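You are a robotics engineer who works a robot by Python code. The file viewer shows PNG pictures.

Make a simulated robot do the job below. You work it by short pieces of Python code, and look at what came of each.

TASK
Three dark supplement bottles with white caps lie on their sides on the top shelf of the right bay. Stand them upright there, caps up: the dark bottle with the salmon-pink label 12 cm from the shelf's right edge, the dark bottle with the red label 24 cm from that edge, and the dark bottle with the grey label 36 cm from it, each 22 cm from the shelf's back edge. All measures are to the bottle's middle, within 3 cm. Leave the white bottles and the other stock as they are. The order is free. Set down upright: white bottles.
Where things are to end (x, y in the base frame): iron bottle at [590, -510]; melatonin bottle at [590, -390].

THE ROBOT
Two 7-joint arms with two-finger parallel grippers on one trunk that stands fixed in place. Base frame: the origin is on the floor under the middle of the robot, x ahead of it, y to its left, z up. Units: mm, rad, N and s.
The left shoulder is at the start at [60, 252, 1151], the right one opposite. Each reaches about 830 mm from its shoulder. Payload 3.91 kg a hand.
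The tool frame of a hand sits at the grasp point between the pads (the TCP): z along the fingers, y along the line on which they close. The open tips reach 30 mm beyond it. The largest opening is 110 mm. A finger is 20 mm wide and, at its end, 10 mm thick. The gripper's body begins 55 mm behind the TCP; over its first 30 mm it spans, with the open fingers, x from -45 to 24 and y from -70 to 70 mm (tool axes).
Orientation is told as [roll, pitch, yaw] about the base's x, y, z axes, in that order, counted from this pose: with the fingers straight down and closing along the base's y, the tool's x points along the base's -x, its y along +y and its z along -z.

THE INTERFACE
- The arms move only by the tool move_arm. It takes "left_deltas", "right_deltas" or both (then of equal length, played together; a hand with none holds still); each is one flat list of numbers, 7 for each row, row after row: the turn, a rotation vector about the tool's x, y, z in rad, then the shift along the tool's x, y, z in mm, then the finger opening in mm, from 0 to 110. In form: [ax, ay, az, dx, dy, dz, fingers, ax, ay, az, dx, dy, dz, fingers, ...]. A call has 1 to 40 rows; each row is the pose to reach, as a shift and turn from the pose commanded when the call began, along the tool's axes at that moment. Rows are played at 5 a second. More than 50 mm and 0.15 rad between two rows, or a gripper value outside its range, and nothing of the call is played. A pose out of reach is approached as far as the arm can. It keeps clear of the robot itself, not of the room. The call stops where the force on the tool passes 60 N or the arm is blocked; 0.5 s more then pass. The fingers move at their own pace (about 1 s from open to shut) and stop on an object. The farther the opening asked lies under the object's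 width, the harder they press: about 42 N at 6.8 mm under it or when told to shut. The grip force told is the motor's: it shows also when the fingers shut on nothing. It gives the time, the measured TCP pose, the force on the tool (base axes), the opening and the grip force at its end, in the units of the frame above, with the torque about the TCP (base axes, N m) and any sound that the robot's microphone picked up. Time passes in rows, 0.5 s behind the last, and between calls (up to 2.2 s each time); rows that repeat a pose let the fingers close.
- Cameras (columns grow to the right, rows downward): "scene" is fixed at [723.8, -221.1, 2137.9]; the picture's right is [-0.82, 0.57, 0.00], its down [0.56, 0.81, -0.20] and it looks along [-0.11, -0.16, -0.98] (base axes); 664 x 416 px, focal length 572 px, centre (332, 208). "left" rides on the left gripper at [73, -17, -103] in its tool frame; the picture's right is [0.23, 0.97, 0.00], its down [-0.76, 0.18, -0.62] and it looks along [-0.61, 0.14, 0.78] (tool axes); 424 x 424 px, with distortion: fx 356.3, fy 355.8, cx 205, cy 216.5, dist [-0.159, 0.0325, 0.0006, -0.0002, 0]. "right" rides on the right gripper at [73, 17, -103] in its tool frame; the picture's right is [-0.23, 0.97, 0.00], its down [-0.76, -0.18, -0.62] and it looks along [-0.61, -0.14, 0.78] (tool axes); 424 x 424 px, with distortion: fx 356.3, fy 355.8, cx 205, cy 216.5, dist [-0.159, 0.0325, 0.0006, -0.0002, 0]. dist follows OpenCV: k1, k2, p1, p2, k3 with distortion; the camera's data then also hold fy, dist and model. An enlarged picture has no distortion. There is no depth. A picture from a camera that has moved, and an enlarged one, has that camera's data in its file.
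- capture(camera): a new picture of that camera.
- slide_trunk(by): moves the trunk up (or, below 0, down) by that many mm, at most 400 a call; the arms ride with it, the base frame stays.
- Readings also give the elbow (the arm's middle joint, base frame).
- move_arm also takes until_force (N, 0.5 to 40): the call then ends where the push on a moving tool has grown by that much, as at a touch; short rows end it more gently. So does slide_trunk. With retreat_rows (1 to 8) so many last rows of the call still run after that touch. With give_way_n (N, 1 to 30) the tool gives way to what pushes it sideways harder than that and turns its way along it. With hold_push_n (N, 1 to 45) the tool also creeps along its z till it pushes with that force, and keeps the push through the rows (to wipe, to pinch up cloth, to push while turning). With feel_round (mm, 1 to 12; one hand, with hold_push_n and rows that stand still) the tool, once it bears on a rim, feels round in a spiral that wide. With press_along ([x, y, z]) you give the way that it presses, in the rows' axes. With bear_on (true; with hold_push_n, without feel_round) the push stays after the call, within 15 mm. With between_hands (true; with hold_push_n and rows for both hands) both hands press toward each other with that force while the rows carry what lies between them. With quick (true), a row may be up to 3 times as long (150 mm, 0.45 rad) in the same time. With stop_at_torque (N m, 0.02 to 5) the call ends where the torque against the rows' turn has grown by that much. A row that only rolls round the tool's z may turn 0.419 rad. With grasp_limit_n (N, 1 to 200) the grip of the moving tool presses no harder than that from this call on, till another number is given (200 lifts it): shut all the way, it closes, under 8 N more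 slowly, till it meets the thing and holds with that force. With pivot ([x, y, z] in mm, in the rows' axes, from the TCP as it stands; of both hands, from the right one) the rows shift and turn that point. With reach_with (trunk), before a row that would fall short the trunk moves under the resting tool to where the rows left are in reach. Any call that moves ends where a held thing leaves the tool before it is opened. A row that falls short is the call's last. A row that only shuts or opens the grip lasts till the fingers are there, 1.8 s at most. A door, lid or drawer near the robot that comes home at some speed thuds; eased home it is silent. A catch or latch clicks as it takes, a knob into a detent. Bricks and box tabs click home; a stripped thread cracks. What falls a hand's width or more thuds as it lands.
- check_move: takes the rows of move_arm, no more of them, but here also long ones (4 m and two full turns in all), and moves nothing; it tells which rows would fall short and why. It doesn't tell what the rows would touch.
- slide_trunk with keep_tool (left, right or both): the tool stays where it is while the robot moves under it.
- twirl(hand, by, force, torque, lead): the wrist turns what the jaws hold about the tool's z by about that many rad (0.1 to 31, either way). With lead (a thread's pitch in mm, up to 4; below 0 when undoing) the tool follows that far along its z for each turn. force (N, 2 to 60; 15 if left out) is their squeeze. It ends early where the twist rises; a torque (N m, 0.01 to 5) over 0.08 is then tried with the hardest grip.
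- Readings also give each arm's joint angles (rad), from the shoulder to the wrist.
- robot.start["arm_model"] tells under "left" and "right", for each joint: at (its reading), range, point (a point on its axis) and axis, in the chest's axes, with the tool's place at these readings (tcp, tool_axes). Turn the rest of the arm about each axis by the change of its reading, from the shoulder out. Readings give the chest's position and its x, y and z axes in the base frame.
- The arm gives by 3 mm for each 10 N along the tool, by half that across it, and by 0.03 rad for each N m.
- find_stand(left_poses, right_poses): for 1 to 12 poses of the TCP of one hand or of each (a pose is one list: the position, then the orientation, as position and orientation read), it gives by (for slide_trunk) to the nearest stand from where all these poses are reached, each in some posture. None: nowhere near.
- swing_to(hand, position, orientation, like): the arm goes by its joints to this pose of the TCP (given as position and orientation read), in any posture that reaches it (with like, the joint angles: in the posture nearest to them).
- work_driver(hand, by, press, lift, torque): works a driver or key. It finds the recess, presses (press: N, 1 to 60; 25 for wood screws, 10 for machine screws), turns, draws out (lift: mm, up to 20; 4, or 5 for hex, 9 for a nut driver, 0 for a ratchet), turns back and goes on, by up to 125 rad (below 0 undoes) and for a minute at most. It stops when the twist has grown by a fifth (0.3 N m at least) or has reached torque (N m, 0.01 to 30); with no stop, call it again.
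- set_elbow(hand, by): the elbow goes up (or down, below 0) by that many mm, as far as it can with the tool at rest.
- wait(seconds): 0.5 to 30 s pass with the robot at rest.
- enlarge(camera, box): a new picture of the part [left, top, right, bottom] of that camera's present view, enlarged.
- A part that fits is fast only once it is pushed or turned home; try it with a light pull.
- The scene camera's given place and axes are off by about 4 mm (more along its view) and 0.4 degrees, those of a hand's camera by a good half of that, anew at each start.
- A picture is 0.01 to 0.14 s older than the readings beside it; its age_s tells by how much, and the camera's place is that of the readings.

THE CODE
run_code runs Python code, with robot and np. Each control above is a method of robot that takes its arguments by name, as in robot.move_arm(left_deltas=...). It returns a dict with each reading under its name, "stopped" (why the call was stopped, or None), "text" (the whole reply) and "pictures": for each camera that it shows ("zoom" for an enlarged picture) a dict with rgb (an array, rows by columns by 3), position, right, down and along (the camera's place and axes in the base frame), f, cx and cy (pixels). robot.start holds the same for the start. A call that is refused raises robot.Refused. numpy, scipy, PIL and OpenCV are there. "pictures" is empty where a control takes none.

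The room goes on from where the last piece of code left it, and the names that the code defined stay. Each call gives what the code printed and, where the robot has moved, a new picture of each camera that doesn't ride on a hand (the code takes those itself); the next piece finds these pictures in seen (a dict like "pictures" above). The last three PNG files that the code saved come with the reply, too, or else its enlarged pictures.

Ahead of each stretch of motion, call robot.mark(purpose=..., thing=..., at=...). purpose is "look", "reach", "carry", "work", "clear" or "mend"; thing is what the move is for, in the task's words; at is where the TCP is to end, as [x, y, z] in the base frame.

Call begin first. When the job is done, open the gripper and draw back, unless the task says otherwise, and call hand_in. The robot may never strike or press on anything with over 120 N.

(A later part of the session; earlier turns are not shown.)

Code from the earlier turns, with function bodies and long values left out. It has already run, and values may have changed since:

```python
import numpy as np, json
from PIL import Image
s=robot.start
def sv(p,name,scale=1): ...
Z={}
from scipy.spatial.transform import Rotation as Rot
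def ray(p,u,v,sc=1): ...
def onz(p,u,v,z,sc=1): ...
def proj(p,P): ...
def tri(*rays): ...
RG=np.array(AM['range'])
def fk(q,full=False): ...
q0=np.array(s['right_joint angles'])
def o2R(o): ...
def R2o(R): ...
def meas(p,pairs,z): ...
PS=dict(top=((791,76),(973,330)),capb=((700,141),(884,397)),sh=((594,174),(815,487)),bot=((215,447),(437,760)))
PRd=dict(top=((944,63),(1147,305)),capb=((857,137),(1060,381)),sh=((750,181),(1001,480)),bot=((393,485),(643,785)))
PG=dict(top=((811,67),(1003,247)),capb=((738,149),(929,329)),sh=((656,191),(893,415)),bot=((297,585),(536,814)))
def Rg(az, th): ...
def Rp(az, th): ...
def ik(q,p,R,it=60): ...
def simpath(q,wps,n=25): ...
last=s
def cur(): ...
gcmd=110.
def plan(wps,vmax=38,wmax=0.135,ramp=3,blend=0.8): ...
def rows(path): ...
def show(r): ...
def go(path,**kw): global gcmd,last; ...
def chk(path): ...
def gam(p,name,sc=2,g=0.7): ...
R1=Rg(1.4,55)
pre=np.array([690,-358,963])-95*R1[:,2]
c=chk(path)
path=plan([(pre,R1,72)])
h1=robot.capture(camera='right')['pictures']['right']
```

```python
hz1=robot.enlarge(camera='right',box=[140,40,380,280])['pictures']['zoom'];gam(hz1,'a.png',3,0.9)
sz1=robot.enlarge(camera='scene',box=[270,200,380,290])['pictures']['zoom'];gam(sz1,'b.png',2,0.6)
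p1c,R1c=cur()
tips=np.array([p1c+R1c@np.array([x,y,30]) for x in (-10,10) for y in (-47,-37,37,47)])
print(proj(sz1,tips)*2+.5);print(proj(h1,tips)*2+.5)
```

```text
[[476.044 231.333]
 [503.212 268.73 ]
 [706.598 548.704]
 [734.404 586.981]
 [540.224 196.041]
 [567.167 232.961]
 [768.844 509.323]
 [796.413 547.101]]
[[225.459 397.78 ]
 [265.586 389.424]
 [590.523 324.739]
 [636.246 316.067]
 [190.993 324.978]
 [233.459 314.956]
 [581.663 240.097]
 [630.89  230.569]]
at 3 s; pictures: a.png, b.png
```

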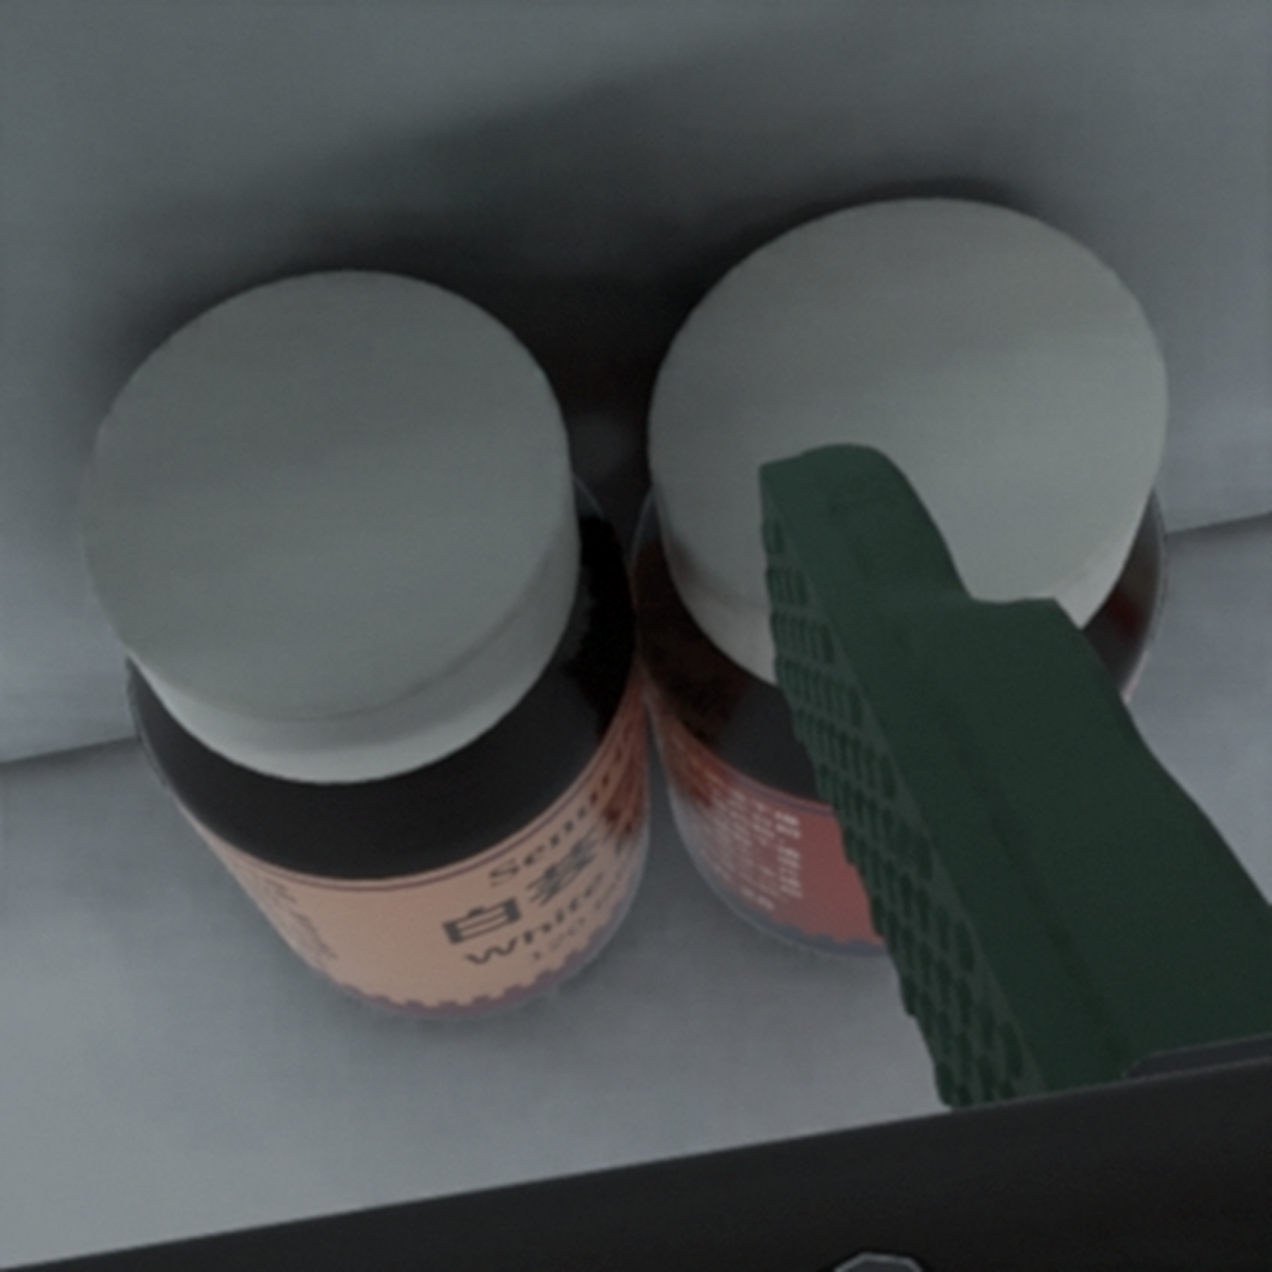

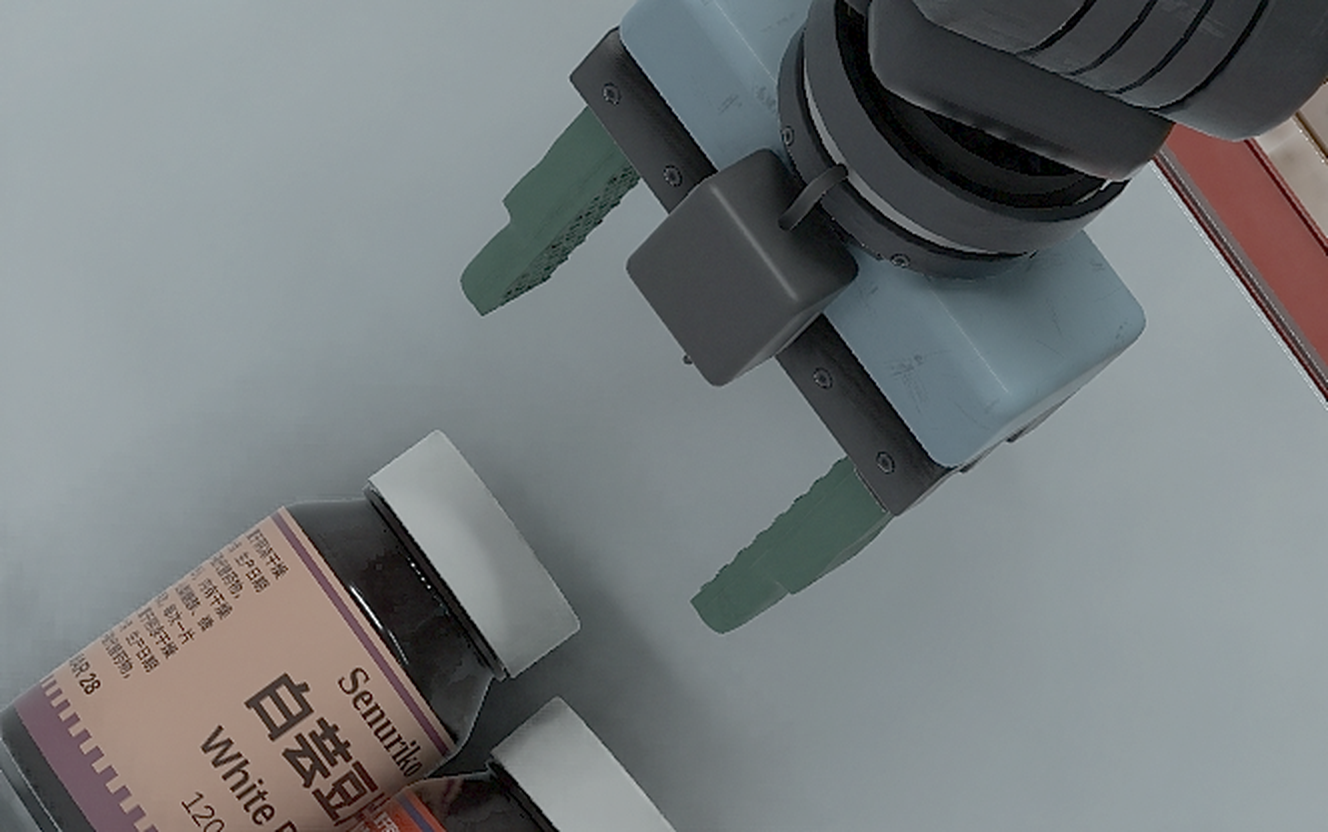

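```python
from scipy.optimize import least_squares
def rotfix(p,uvs,Ps,sc):
    d=np.mean([ray(p,u,v,sc)[1] for u,v in uvs],0);d/=np.linalg.norm(d)
    e=np.mean([(P-p['position'])/np.linalg.norm(P-p['position']) for P in Ps],0);e/=np.linalg.norm(e)
    return np.cross(d,e)
rvS=rotfix(sz1,[(483,316),(691,600)],tips[[1,2]],2);print('scene fix deg',np.degrees(rvS))
rvH=rotfix(h1,[(226,319),(581,243)],tips[[5,6]],2);print('hand fix deg',np.degrees(rvH));rvHt=R1c.T@rvH
def fix(p,rv):
    M=Rot.from_rotvec(rv).as_matrix();q=dict(p)
    for k in('right','down','along'):q[k]=M@np.array(p[k])
    return q
def fitcircle(p,uvs,sc,n,r,c0):
    def res(c):
        o=[]
        for u,v in uvs:
            O,d=ray(p,u,v,sc);X=O+d*((c-O)@n)/(d@n);o.append(np.linalg.norm(X-c)-r)
        return o
    f=least_squares(res,c0);return f.x,np.round(f.fun,1)
capS=[(350,270),(250,289),(150,359),(97,440),(82,530),(108,620),(200,700),(300,720),(400,697),(500,625),(566,450),(530,357),(450,290)]
capR=[(930,198),(830,218),(730,285),(665,375),(650,440),(1030,217),(1120,285),(1165,380)]
nS=np.array([np.cos(.025),np.sin(.025),0]);nR=np.array([np.cos(.102),np.sin(.102),0])
for nm,hp in (('raw',hz1),('fixed',fix(hz1,rvH))):
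    for uv,n_,zz,pp in((capS,nS,'z4',PS),(capR,nR,'z5',PRd)):
        c,e=fitcircle(hp,uv,3,n_,27.0,np.array([690,-340,963.]))
        d=c-hp['position'];d/=np.linalg.norm(d)
        m=np.mean(pp['top'],0)
        print(nm,c,e,'tri',tri((hp['position'],d),ray(fix(Z[zz],rvS),*m,2)))
for z in (925,930,935,940):
    print(z,onz(fix(Z['z3'],rvS),193,660,z,2),onz(fix(Z['z3'],rvS),969,166,z,2),onz(fix(hz1,rvH),5,762,z,3),onz(fix(hz1,rvH),1265,514,z,3))
```

```text
scene fix deg [-0.332  0.456 -0.038]
hand fix deg [0.197 0.199 0.31 ]
raw [ 682.565 -362.175  981.248] [ 0.2  0.2 -0.2 -0.2 -0.2  0.   0.2  0.3  0.  -0.3 -0.1 -0.2  0.2] tri (array([ 681.197, -361.473,  982.041]), [np.float64(0.5736687279660854), np.float64(0.5736687279660452)])
raw [ 519.081 -371.419 1075.708] [-0. -0. -0. -0. -0. -0. -0. -0.] tri (array([ 603.321, -301.012, 1094.501]), [np.float64(91.03895318570194), np.float64(91.03895318570207)])
fixed [ 682.134 -360.874  980.705] [ 0.2  0.3 -0.2 -0.2 -0.3  0.   0.3  0.4  0.  -0.4 -0.2 -0.2  0.2] tri (array([ 681.186, -360.886,  981.313]), [np.float64(0.0967035776903073), np.float64(0.09670357769042975)])
fixed [ 519.118 -371.775 1076.75 ] [0. 0. 0. 0. 0. 0. 0. 0.] tri (array([ 603.289, -300.956, 1092.987]), [np.float64(91.01008620815135), np.float64(91.01008620815152)])
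925 [ 806.602 -757.898  925.   ] [ 508.816 -759.105  925.   ] [ 851.411 -451.678  925.   ] [ 849.732 -190.554  925.   ]
930 [ 806.261 -755.685  930.   ] [ 509.702 -756.887  930.   ] [ 840.945 -448.382  930.   ] [ 839.318 -195.418  930.   ]
935 [ 805.919 -753.472  935.   ] [ 510.588 -754.669  935.   ] [ 830.479 -445.086  935.   ] [ 828.905 -200.282  935.   ]
940 [ 805.578 -751.259  940.   ] [ 511.474 -752.451  940.   ] [ 820.013 -441.789  940.   ] [ 818.491 -205.145  940.   ]
at 3 s; pictures: none, as the robot has not moved
```

```python
ZS=948.7
B={}
for n,p,pp,r_ in [('salmon',Z['z4'],PS,32.6),('red',Z['z5'],PRd,32.6),('grey',Z['z6'],PG,26.6)]:
    print(n);B[n]=meas(fix(p,rvS),pp,ZS+r_)
hp=fix(hz1,rvH)
# red cap outline on its plane
c=B['red'][0]
for u,v in capR:
    O,d=ray(hp,u,v,3);X=O+d*((c-O)@nR)/(d@nR);print(X,np.linalg.norm(X-c).round(1))
# finger profile (on the plane tool x=+10 / +8)
for u,v in [(760,467),(850,444),(890,462),(935,525),(970,598),(1055,600),(1130,715),(1265,900)]:
    O,d=ray(hp,u,v,3);O=R1c.T@(O-p1c);d=R1c.T@d;print((u,v),O+d*(10-O[0])/d[0],O+d*(7-O[0])/d[0])
sp=fix(sz1,rvS)
for u,v in [(483,316),(461,283),(470,262),(510,220),(503,203),(540,158),(586,108),(691,600),(718,632),(787,594),(870,535)]:
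    O,d=ray(sp,u,v,2);O=R1c.T@(O-p1c);d=R1c.T@d;print((u,v),O+d*(-10-O[0])/d[0],O+d*(-7-O[0])/d[0])
```

```text
salmon
   top [ 681.186 -361.086  981.3  ] 53.7 [ 681.782 -387.938] [ 680.59  -334.234]
   capb [ 700.154 -360.439  981.3  ] 54.1 [ 700.865 -387.472] [ 699.443 -333.405]
   sh [ 718.269 -360.237  981.3  ] 65.6 [ 718.943 -393.035] [ 717.595 -327.439]
   bot [ 796.487 -358.181  981.3  ] 65.2 [ 797.585 -390.745] [ 795.388 -325.617]
   len 115.33742154271715 az 1.4435175293534064
red
   top [ 690.546 -297.935  981.3  ] 53.3 [ 693.202 -324.458] [ 687.889 -271.413]
   capb [ 709.735 -295.888  981.3  ] 53.4 [ 712.36  -322.481] [ 707.11  -269.294]
   sh [ 727.962 -293.997  981.3  ] 65.6 [ 731.407 -326.613] [ 724.518 -261.381]
   bot [ 805.241 -286.215  981.3  ] 65.0 [ 808.876 -318.52 ] [ 801.606 -253.91 ]
   len 115.2926018560292 az 5.83455958837529
grey
   top [ 586.157 -121.477  975.3  ] 43.0 [ 590.672 -142.503] [ 581.643 -100.452]
   capb [ 604.212 -117.641  975.3  ] 42.8 [ 608.693 -138.558] [599.73  -96.724]
   sh [ 618.472 -114.845  975.3  ] 53.1 [ 624.037 -140.784] [612.908 -88.906]
   bot [704.569 -96.871 975.3  ] 53.2 [ 710.248 -122.868] [698.889 -70.874]
   len 120.94106289735794 az 11.739414319679293
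[ 689.589 -288.586  955.819] 27.2
[ 690.69  -299.342  954.758] 26.6
[ 691.944 -311.595  959.767] 25.5
[ 692.881 -320.751  968.98 ] 26.0
[ 693.202 -323.888  976.636] 26.5
[ 688.636 -279.274  961.705] 27.1
[ 687.966 -272.733  972.915] 26.7
[ 687.83  -271.406  985.363] 27.0
(760, 467) [10.    37.503 30.209] [ 7.    38.507 36.588]
(850, 444) [10.    44.742 30.802] [ 7.    46.092 37.208]
(890, 462) [10.    46.706 26.139] [ 7.    48.15  32.323]
(935, 525) [10.    47.009 14.611] [ 7.    48.467 20.244]
(970, 598) [10.    46.318  3.504] [ 7.    47.744  8.605]
(1055, 600) [10.    51.088  1.049] [ 7.    52.741  6.033]
(1130, 715) [ 10.     50.741 -13.534] [ 7.    52.378 -9.247]
(1265, 900) [ 10.     50.93  -31.954] [  7.     52.576 -28.547]
(483, 316) [-10.    -37.639  30.255] [ -7.    -38.381  34.055]
(461, 283) [-10.   -46.14  29.71] [ -7.    -46.919  33.508]
(470, 262) [-10.    -47.813  22.988] [ -7.    -48.6    26.757]
(510, 220) [-10.    -47.584   3.775] [ -7.   -48.37   7.46]
(503, 203) [-10.    -51.2     2.324] [ -7.    -52.002   6.004]
(540, 158) [-10.    -51.842 -16.177] [ -7.    -52.646 -12.578]
(586, 108) [-10.    -51.771 -37.454] [ -7.    -52.575 -33.947]
(691, 600) [-10.     37.616  29.748] [-7.    37.199 33.546]
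(718, 632) [-10.     46.495  28.713] [-7.    46.117 32.507]
(787, 594) [-10.     50.204   2.682] [-7.    49.842  6.363]
(870, 535) [-10.     52.472 -29.902] [ -7.     52.12  -26.362]
at 3 s; pictures: none, as the robot has not moved
```

```python
gcmd=62.
path=plan([([665,-363.2,996.3],R1,62)],vmax=16,ramp=2)
go(path)
h2=robot.enlarge(camera='right',box=[100,40,380,320])['pictures']['zoom'];gam(h2,'a.png',2,0.7)
sz2=robot.enlarge(camera='scene',box=[255,225,355,315])['pictures']['zoom'];gam(sz2,'b.png',2,0.6)
```

```text
t 4.6 stopped None | pos [664.7, -362.3, 995.4] ori [-0.003, -0.609, 0.027] 
 F [0.2, -0.3, 1.1] M [0.01, -0.01, -0.04] grip 62.1 0.2 
 q [-0.562, 2.386, 0.66, 1.506, 1.625, -0.621, 0.712] chest [41.5, -0.2, 1158.4]
at 5 s; pictures: scene, a.png, b.png
```

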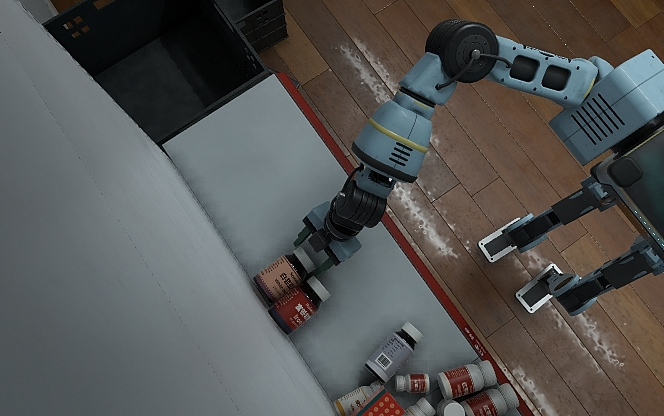

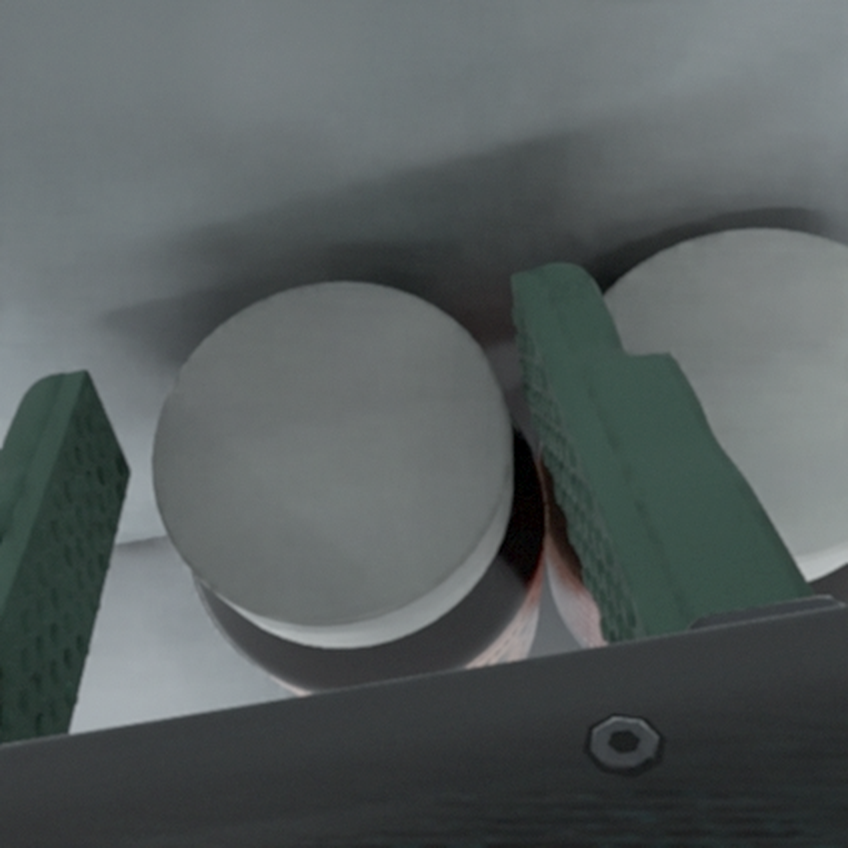

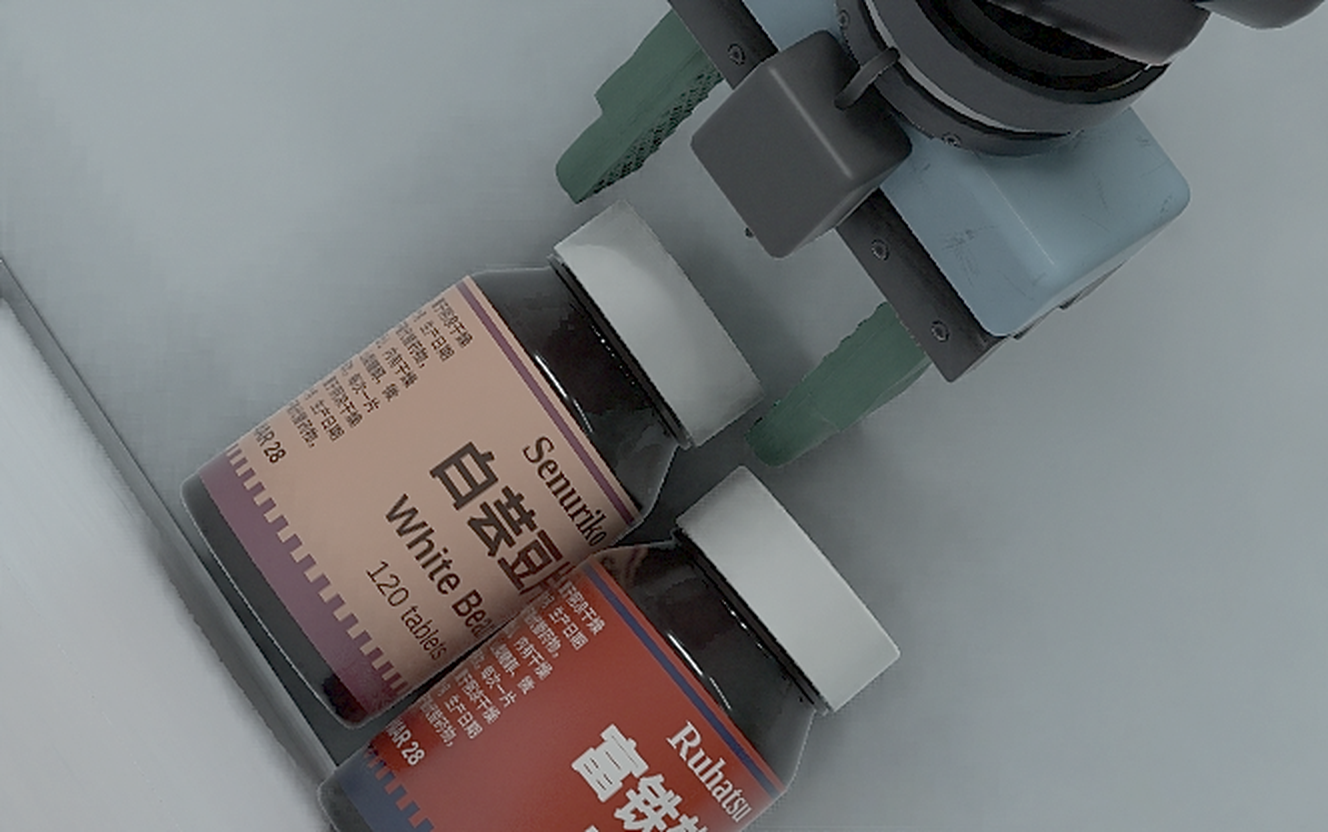

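```python
_,Rn=cur()
robot.mark(purpose='reach',thing='dark bottle with the salmon-pink label',at=[677.5,-370,995.5])
path=[(np.array(p,float),Rn,g) for p,g in [([664.7,-366,995.4],62),([665.5,-369.8,995.4],62),([669.5,-370.2,995.4],62),([674.5,-370.2,995.4],62),([677.5,-370,995.4],62),([677.5,-370,995.4],0)]]
go(path)
h3=robot.enlarge(camera='right',box=[100,40,380,320])['pictures']['zoom'];gam(h3,'a.png',2,0.7)
sz3=robot.enlarge(camera='scene',box=[255,225,355,315])['pictures']['zoom'];gam(sz3,'b.png',2,0.6)
```

```text
t 6.9 stopped None | pos [677.0, -369.8, 994.6] ori [0.006, -0.611, 0.022] 
 F [-0.2, 0.7, 1.3] M [0.0, 0.01, -0.02] grip 53.2 41.7 
 q [-0.6, 2.391, 0.689, 1.435, 1.679, -0.621, 0.634] chest [41.6, -0.3, 1158.4]
at 7 s; pictures: scene, a.png, b.png
```

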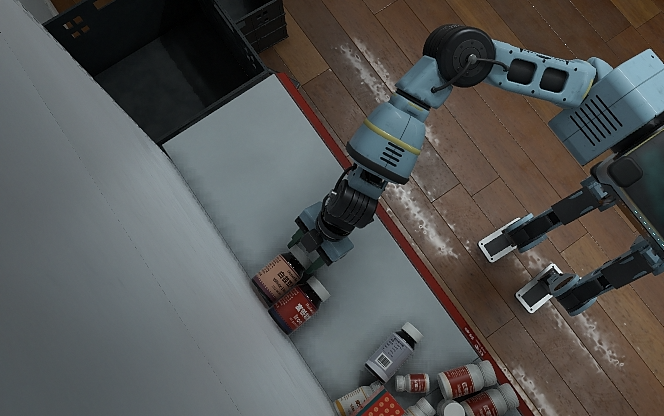

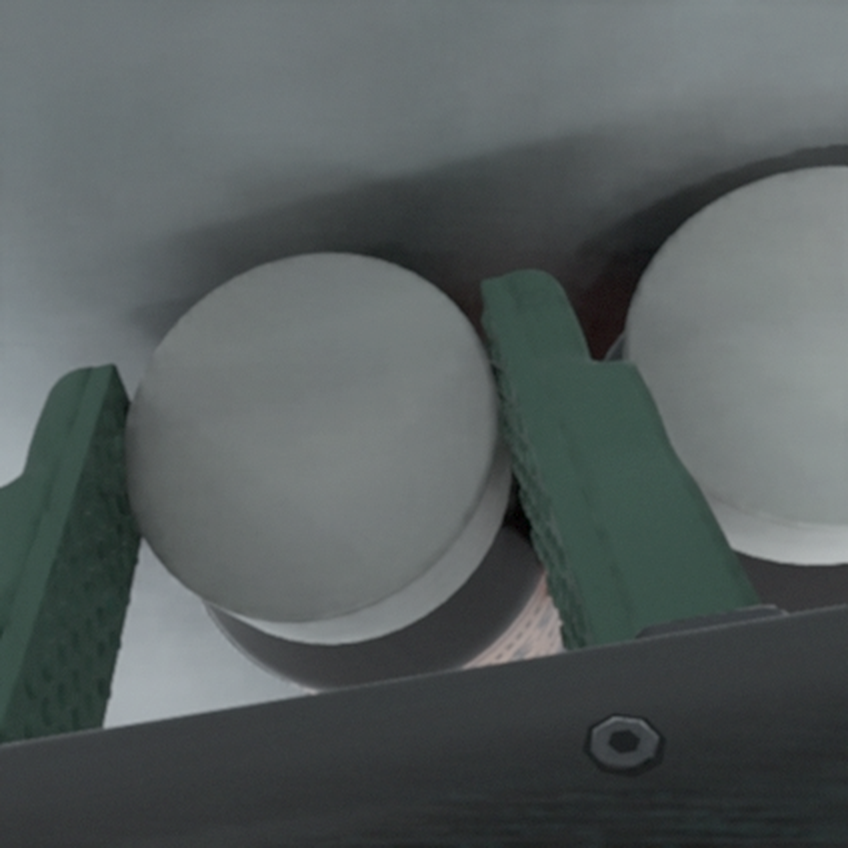

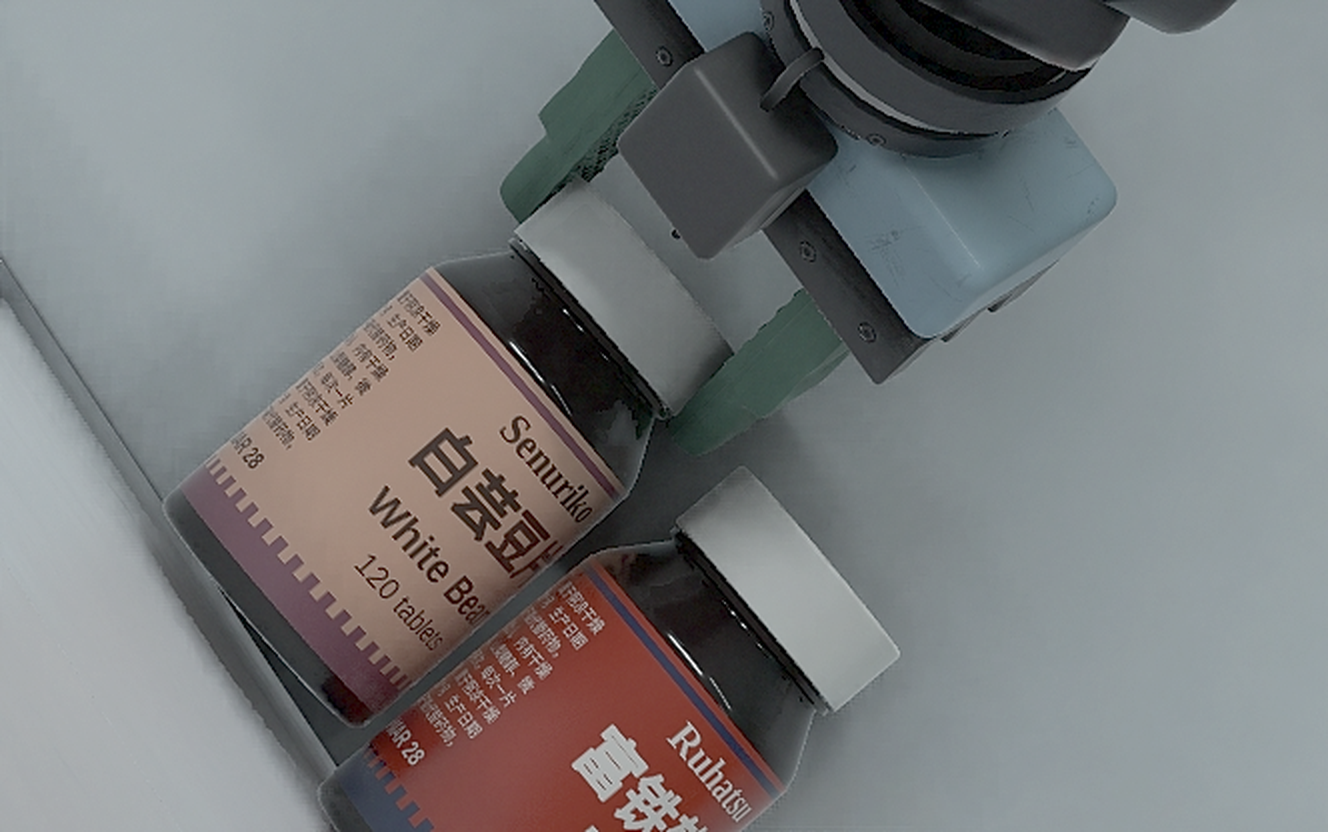

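```python
PS2=dict(top=((576,178),(738,357)),capb=((511,234),(671,415)),sh=((434,267),(627,492)),bot=((160,504),(356,727)))
B['salmon2']=meas(fix(sz3,rvS),PS2,ZS+32.6)
pg,Rgr=cur()
robot.mark(purpose='carry',thing='dark bottle with the salmon-pink label',at=[580,-620,1066])
path=plan([(pg+[-8,-5,22],Rgr,0),(pg+[-22,-22,48],Rgr,0)],vmax=16,ramp=2)
go(path)
h4=robot.enlarge(camera='right',box=[100,40,380,320])['pictures']['zoom'];gam(h4,'a.png',2,0.7)
sz4=robot.enlarge(camera='scene',box=[250,215,350,305])['pictures']['zoom'];gam(sz4,'b.png',2,0.6)
```

```text
top [ 684.469 -371.146  981.3  ] 53.5 [ 688.075 -397.642] [ 680.862 -344.65 ]
   capb [ 703.422 -368.943  981.3  ] 53.4 [ 706.782 -395.43 ] [ 700.062 -342.457]
   sh [ 721.06  -366.479  981.3  ] 65.4 [ 724.772 -398.957] [ 717.348 -334.001]
   bot [ 798.175 -357.405  981.3  ] 64.9 [ 802.566 -389.55 ] [ 793.784 -325.261]
   len 114.53400433992996 az 6.890329550752532
t 8.4 stopped None | pos [656.1, -393.1, 1044.7] ori [0.007, -0.607, 0.022] 
 F [0.3, 0.4, -1.7] M [-0.01, 0.06, 0.0] grip 53.2 42.2 
 q [-0.469, 2.3, 0.693, 1.501, 1.721, -0.724, 0.553] chest [41.7, -0.4, 1158.4]
at 8 s; pictures: scene, a.png, b.png
```

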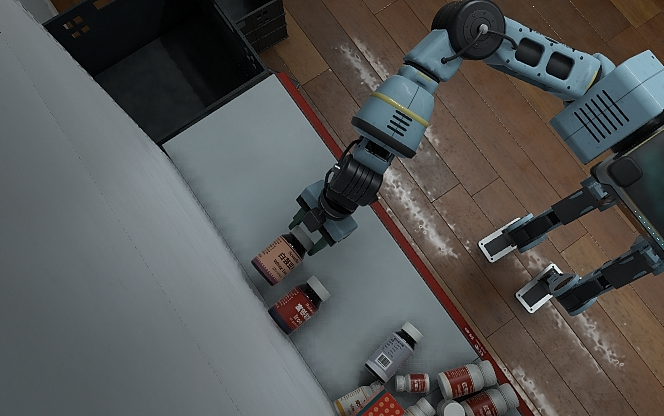

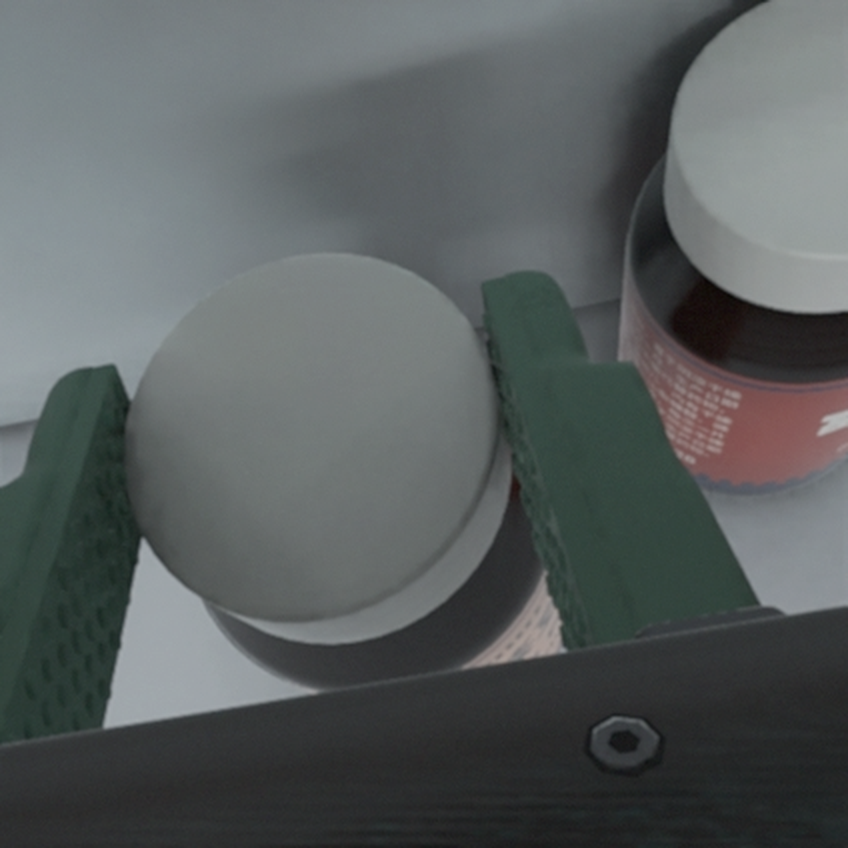

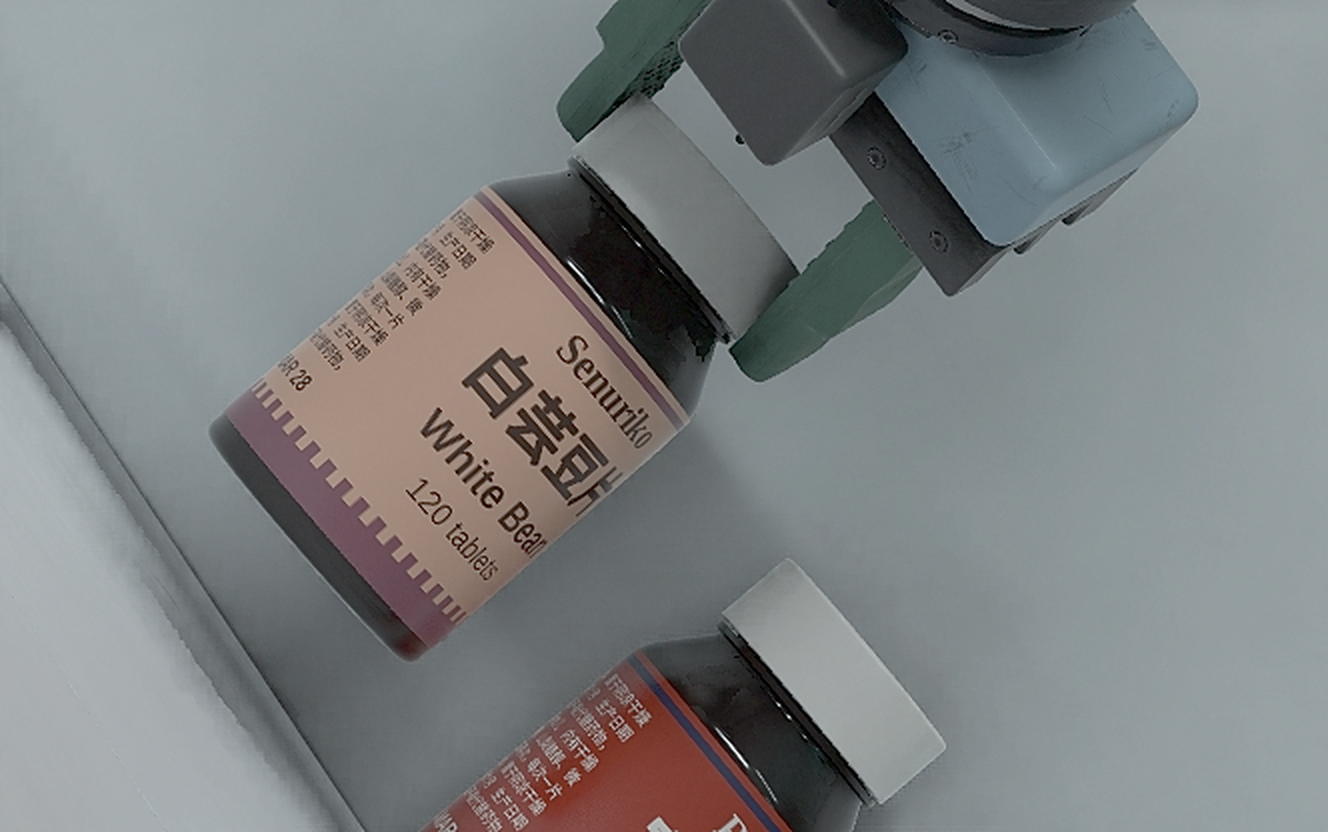

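```python
def held(top,bot,pg,Rgr):
    a=top-bot;a/=np.linalg.norm(a);return Rgr.T@a,Rgr.T@(bot-pg)
def placepose(a_t,b_t,az,xy,h):
    u=np.array([0,0,1.])-a_t*a_t[2];u/=np.linalg.norm(u)
    Mt=np.stack([u,np.cross(a_t,u),a_t],1)
    R=Rot.from_euler('z',az,degrees=True).as_matrix()@Mt.T
    return np.array([xy[0],xy[1],ZS+h])-R@b_t,R
def clear(path,a_t,b_t,r):
    q=np.array(last['right_joint angles'])
    for p,R,g in path:
        a=R@a_t;b=p+R@b_t;e=r*np.sqrt(np.clip(1-a**2,0,1));q,er=ik(q,p,R)
        print(p.round(),'bot',b.round(),'zmin %.0f xmax %.0f ymin %.0f ymax %.0f'%(b[2]-e[2]-ZS,b[0]+e[0],b[1]-e[1],b[1]+e[1]),'cam',(p+R@[73,17,-103]).round(),q.round(2),round(er,3))
a_t,b_t=held(np.array([684.4,-371.1,981.3]),np.array([798.8,-357.4,981.3]),pg,Rgr);print(a_t,b_t)
pp,Rpl=placepose(a_t,b_t,-45,(590,-630),14)
print(pp,R2o(Rpl))
path=plan([(pp+[0,0,14],Rpl,0),(pp,Rpl,0,0.4)])
clear(path,a_t,b_t,33);chk(path)
```

```text
[ 0.815 -0.094 -0.572] [-92.333   9.232  80.965]
[ 579.557 -621.482 1085.11 ] [-0.162  0.953  2.158]
[ 656. -394. 1045.] bot [ 778. -381. 1031.] zmin 49 xmax 782 ymin -414 ymax -348 cam [ 537. -380. 1088.] [-0.48  2.3   0.7   1.48  1.74 -0.73  0.53] 0.0
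[ 654. -400. 1046.] bot [ 775. -382. 1029.] zmin 48 xmax 780 ymin -415 ymax -350 cam [ 535. -389. 1091.] [-0.47  2.3   0.7   1.47  1.74 -0.76  0.45] 0.0
[ 650. -411. 1049.] bot [ 769. -385. 1027.] zmin 45 xmax 777 ymin -417 ymax -353 cam [ 532. -406. 1097.] [-0.47  2.3   0.7   1.45  1.76 -0.81  0.32] 0.0
[ 646. -423. 1052.] bot [ 761. -390. 1023.] zmin 41 xmax 772 ymin -421 ymax -358 cam [ 530. -424. 1104.] [-0.46  2.3   0.7   1.44  1.76 -0.86  0.17] 0.0
[ 642. -435. 1055.] bot [ 753. -395. 1018.] zmin 37 xmax 767 ymin -425 ymax -364 cam [ 528. -441. 1111.] [-0.45  2.3   0.69  1.42  1.75 -0.91  0.05] 0.0
[ 638. -447. 1057.] bot [ 744. -401. 1014.] zmin 33 xmax 761 ymin -431 ymax -371 cam [ 527. -457. 1118.] [-0.44  2.3   0.68  1.41  1.74 -0.94 -0.07] 0.0
[ 634. -459. 1060.] bot [ 734. -409. 1008.] zmin 29 xmax 753 ymin -438 ymax -380 cam [ 526. -473. 1126.] [-0.42  2.29  0.67  1.41  1.71 -0.98 -0.2 ] 0.0
[ 630. -471. 1063.] bot [ 723. -417. 1003.] zmin 24 xmax 745 ymin -446 ymax -389 cam [ 526. -488. 1134.] [-0.41  2.29  0.65  1.4   1.69 -1.   -0.31] 0.0
[ 626. -483. 1066.] bot [ 712. -428.  998.] zmin 20 xmax 736 ymin -456 ymax -400 cam [ 526. -503. 1142.] [-0.39  2.29  0.63  1.41  1.65 -1.02 -0.42] 0.0
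[ 622. -495. 1069.] bot [ 701. -439.  993.] zmin 17 xmax 727 ymin -467 ymax -411 cam [ 526. -516. 1150.] [-0.38  2.29  0.61  1.41  1.61 -1.04 -0.52] 0.0
[ 618. -507. 1072.] bot [ 689. -452.  988.] zmin 14 xmax 717 ymin -479 ymax -424 cam [ 527. -528. 1158.] [-0.36  2.28  0.59  1.43  1.57 -1.05 -0.62] 0.0
[ 614. -519. 1075.] bot [ 677. -466.  984.] zmin 11 xmax 706 ymin -494 ymax -438 cam [ 528. -540. 1166.] [-0.34  2.27  0.56  1.44  1.52 -1.05 -0.73] 0.0
[ 610. -531. 1078.] bot [ 666. -482.  980.] zmin 9 xmax 696 ymin -510 ymax -453 cam [ 529. -551. 1174.] [-0.32  2.26  0.54  1.46  1.47 -1.05 -0.82] 0.0
[ 606. -543. 1080.] bot [ 654. -498.  977.] zmin 9 xmax 685 ymin -527 ymax -469 cam [ 530. -561. 1181.] [-0.29  2.25  0.51  1.48  1.42 -1.04 -0.91] 0.0
[ 602. -556. 1083.] bot [ 643. -516.  974.] zmin 9 xmax 674 ymin -546 ymax -486 cam [ 530. -570. 1188.] [-0.27  2.23  0.47  1.5   1.36 -1.03 -1.01] 0.0
[ 598. -567. 1086.] bot [ 632. -535.  972.] zmin 10 xmax 664 ymin -566 ymax -504 cam [ 531. -578. 1194.] [-0.24  2.21  0.44  1.52  1.3  -1.02 -1.1 ] 0.0
[ 594. -580. 1089.] bot [ 621. -556.  972.] zmin 12 xmax 654 ymin -587 ymax -524 cam [ 532. -586. 1200.] [-0.21  2.19  0.4   1.54  1.24 -1.   -1.2 ] 0.0
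[ 590. -592. 1092.] bot [ 611. -576.  972.] zmin 15 xmax 644 ymin -608 ymax -544 cam [ 532. -593. 1206.] [-0.17  2.17  0.36  1.56  1.17 -0.97 -1.29] 0.0
[ 586. -603. 1095.] bot [ 602. -597.  973.] zmin 19 xmax 635 ymin -630 ymax -564 cam [ 532. -599. 1210.] [-0.14  2.15  0.32  1.58  1.11 -0.94 -1.39] 0.0
[ 582. -615. 1097.] bot [ 594. -618.  974.] zmin 24 xmax 627 ymin -651 ymax -585 cam [ 531. -605. 1213.] [-0.1   2.12  0.28  1.6   1.04 -0.91 -1.48] 0.0
[ 580. -621. 1092.] bot [ 590. -629.  969.] zmin 20 xmax 623 ymin -662 ymax -596 cam [ 531. -608. 1208.] [-0.09  2.11  0.26  1.6   1.   -0.89 -1.51] 0.0
[ 580. -621. 1086.] bot [ 590. -630.  963.] zmin 15 xmax 623 ymin -663 ymax -597 cam [ 530. -608. 1203.] [-0.1   2.1   0.25  1.61  0.98 -0.88 -1.5 ] 0.0
[ 580. -621. 1085.] bot [ 590. -630.  963.] zmin 14 xmax 623 ymin -663 ymax -597 cam [ 530. -608. 1202.] [-0.1   2.1   0.25  1.61  0.98 -0.88 -1.5 ] 0.0
23 rows: every row is in reach
at 8 s; pictures: scene
```

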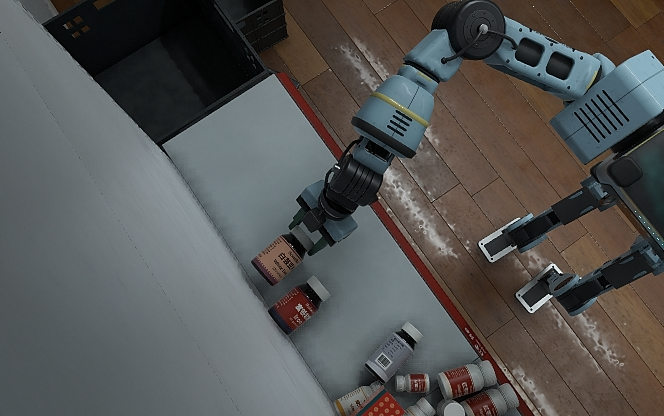

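```python
def mid(Ra,Rb,f): return Rot.from_rotvec(Rot.from_matrix(Rb@Ra.T).as_rotvec()*f).as_matrix()@Ra
pc,Rc=cur()
pm=(pc+pp)/2;pm[2]=1100
path=plan([(pm,mid(Rc,Rpl,.5),0),(pp+[2,8,18],mid(Rc,Rpl,.95),0),(pp,Rpl,0,0.7)])
chk(path)
go(path)
h5=robot.enlarge(camera='right',box=[100,40,380,320])['pictures']['zoom'];gam(h5,'a.png',2,0.7)
sz5=robot.enlarge(camera='scene',box=[200,70,330,180])['pictures']['zoom'];gam(sz5,'b.png',2,0.6)
```

```text
22 rows: every row is in reach
t 13.1 stopped None | pos [577.2, -620.6, 1084.1] ori [-0.172, 0.959, 2.145] 
 F [-0.6, 0.5, -1.5] M [0.01, -0.01, 0.04] grip 53.2 42.3 
 q [-0.087, 2.1, 0.236, 1.632, 0.955, -0.883, -1.473] chest [41.6, -0.4, 1158.4]
at 13 s; pictures: scene, a.png, b.png
```

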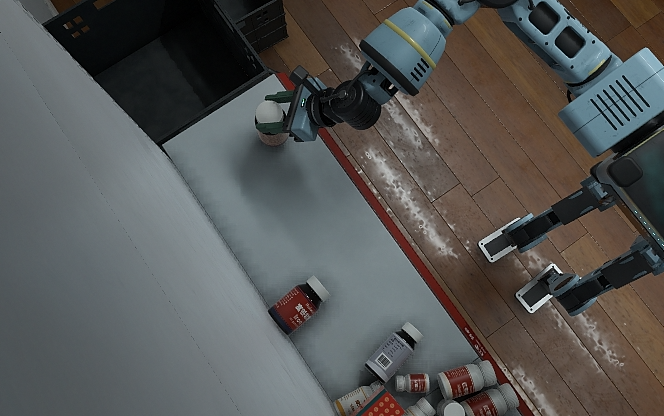

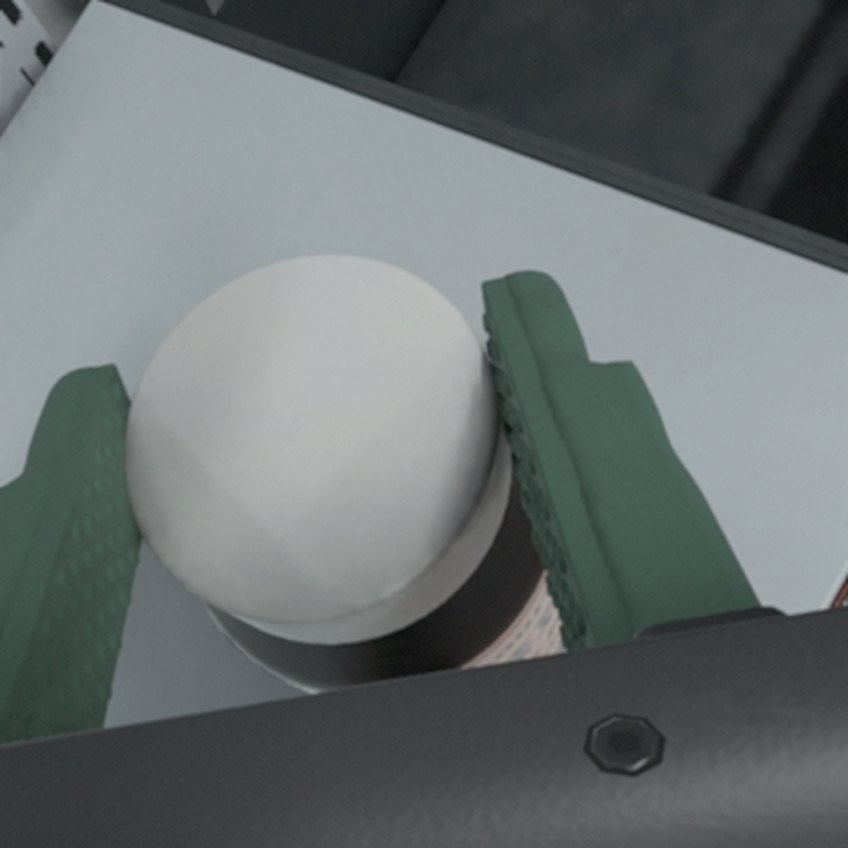

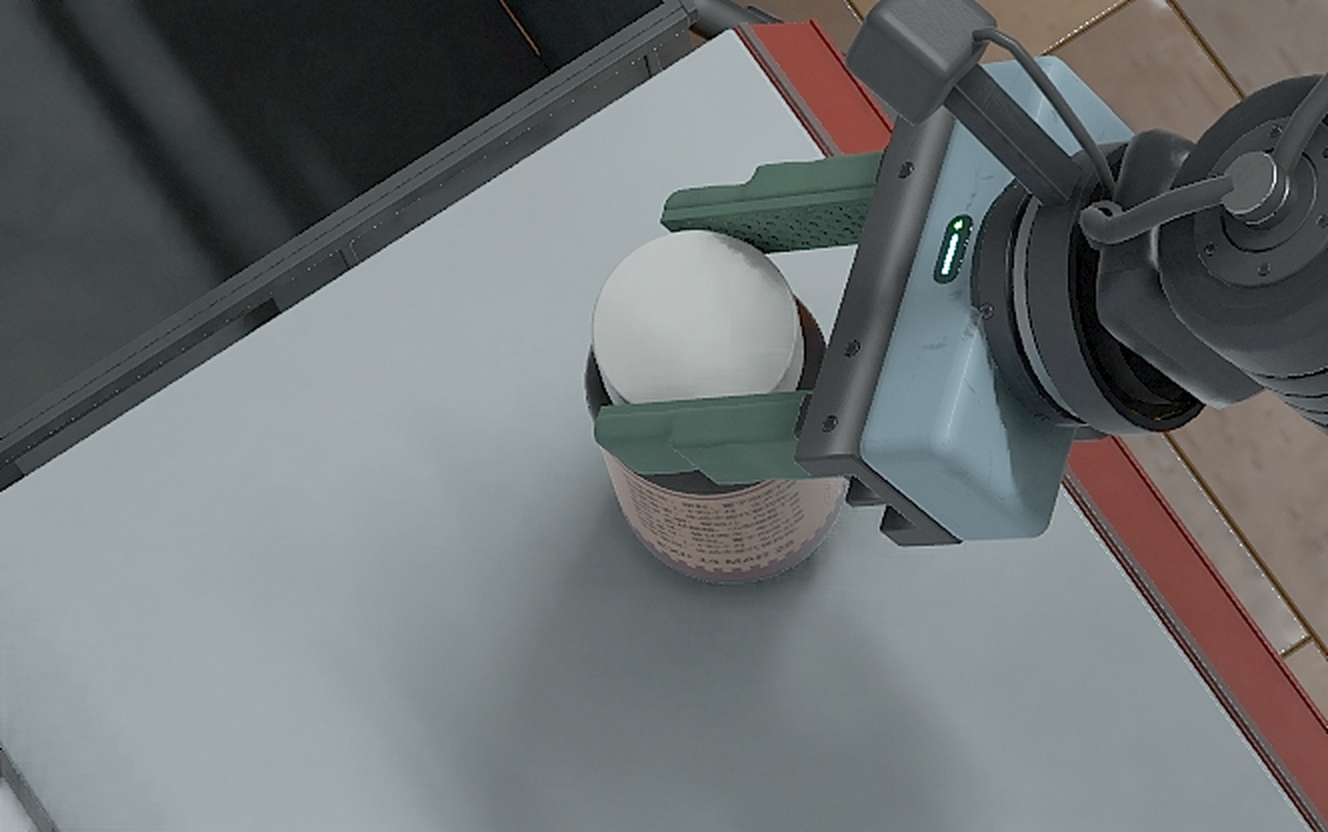

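```python
from PIL import ImageDraw
def overlay(p,name,items,sc=2,g=0.6):
    im=gam(p,name,sc,g);d=ImageDraw.Draw(im)
    for c,a,r in items:
        u=np.cross(a,[0.3,0.9,0.1]);u/=np.linalg.norm(u);v=np.cross(a,u);t=np.linspace(0,2*np.pi,48)
        for x,y in (proj(p,c+r*(np.outer(np.cos(t),u)+np.outer(np.sin(t),v)))+.5)*sc-.5: d.ellipse([x-1.5,y-1.5,x+1.5,y+1.5],fill=(255,255,0))
    im.save(name)
pc,Rc=cur();print('axis',Rc@a_t,'bot',pc+Rc@b_t)
path=[(pp+[0,0,-d],Rpl,0) for d in (4,8,11,13,15,17,19,21)]
go(path,until_force=3)
pc,Rc=cur();a=Rc@a_t;b=pc+Rc@b_t;print('axis',a,'bot',b)
sz6=robot.enlarge(camera='scene',box=[215,80,325,170])['pictures']['zoom'];overlay(fix(sz6,rvS),'b.png',[(b+3*a,a,32.6),(b+115.3*a,a,26.8)])
```

```text
axis [-0.008  0.002  1.   ] bot [ 588.566 -629.403  961.792]
t 14.9 stopped stopped in row 7 (right hand): the force on the tool changed by as much as was asked; the commanded pose now lies on the row's line, as far along as the tool got | pos [579.7, -622.0, 1071.9] ori [-0.156, 0.951, 2.171] 
 F [-1.2, 0.0, -0.1] M [0.0, -0.01, -0.02] grip 53.2 41.6 
 q [-0.124, 2.103, 0.237, 1.618, 0.946, -0.86, -1.464] chest [41.5, -0.3, 1158.4]
axis [0.004 0.    1.   ] bot [ 589.694 -630.476  949.449]
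at 15 s; pictures: scene, b.png
```

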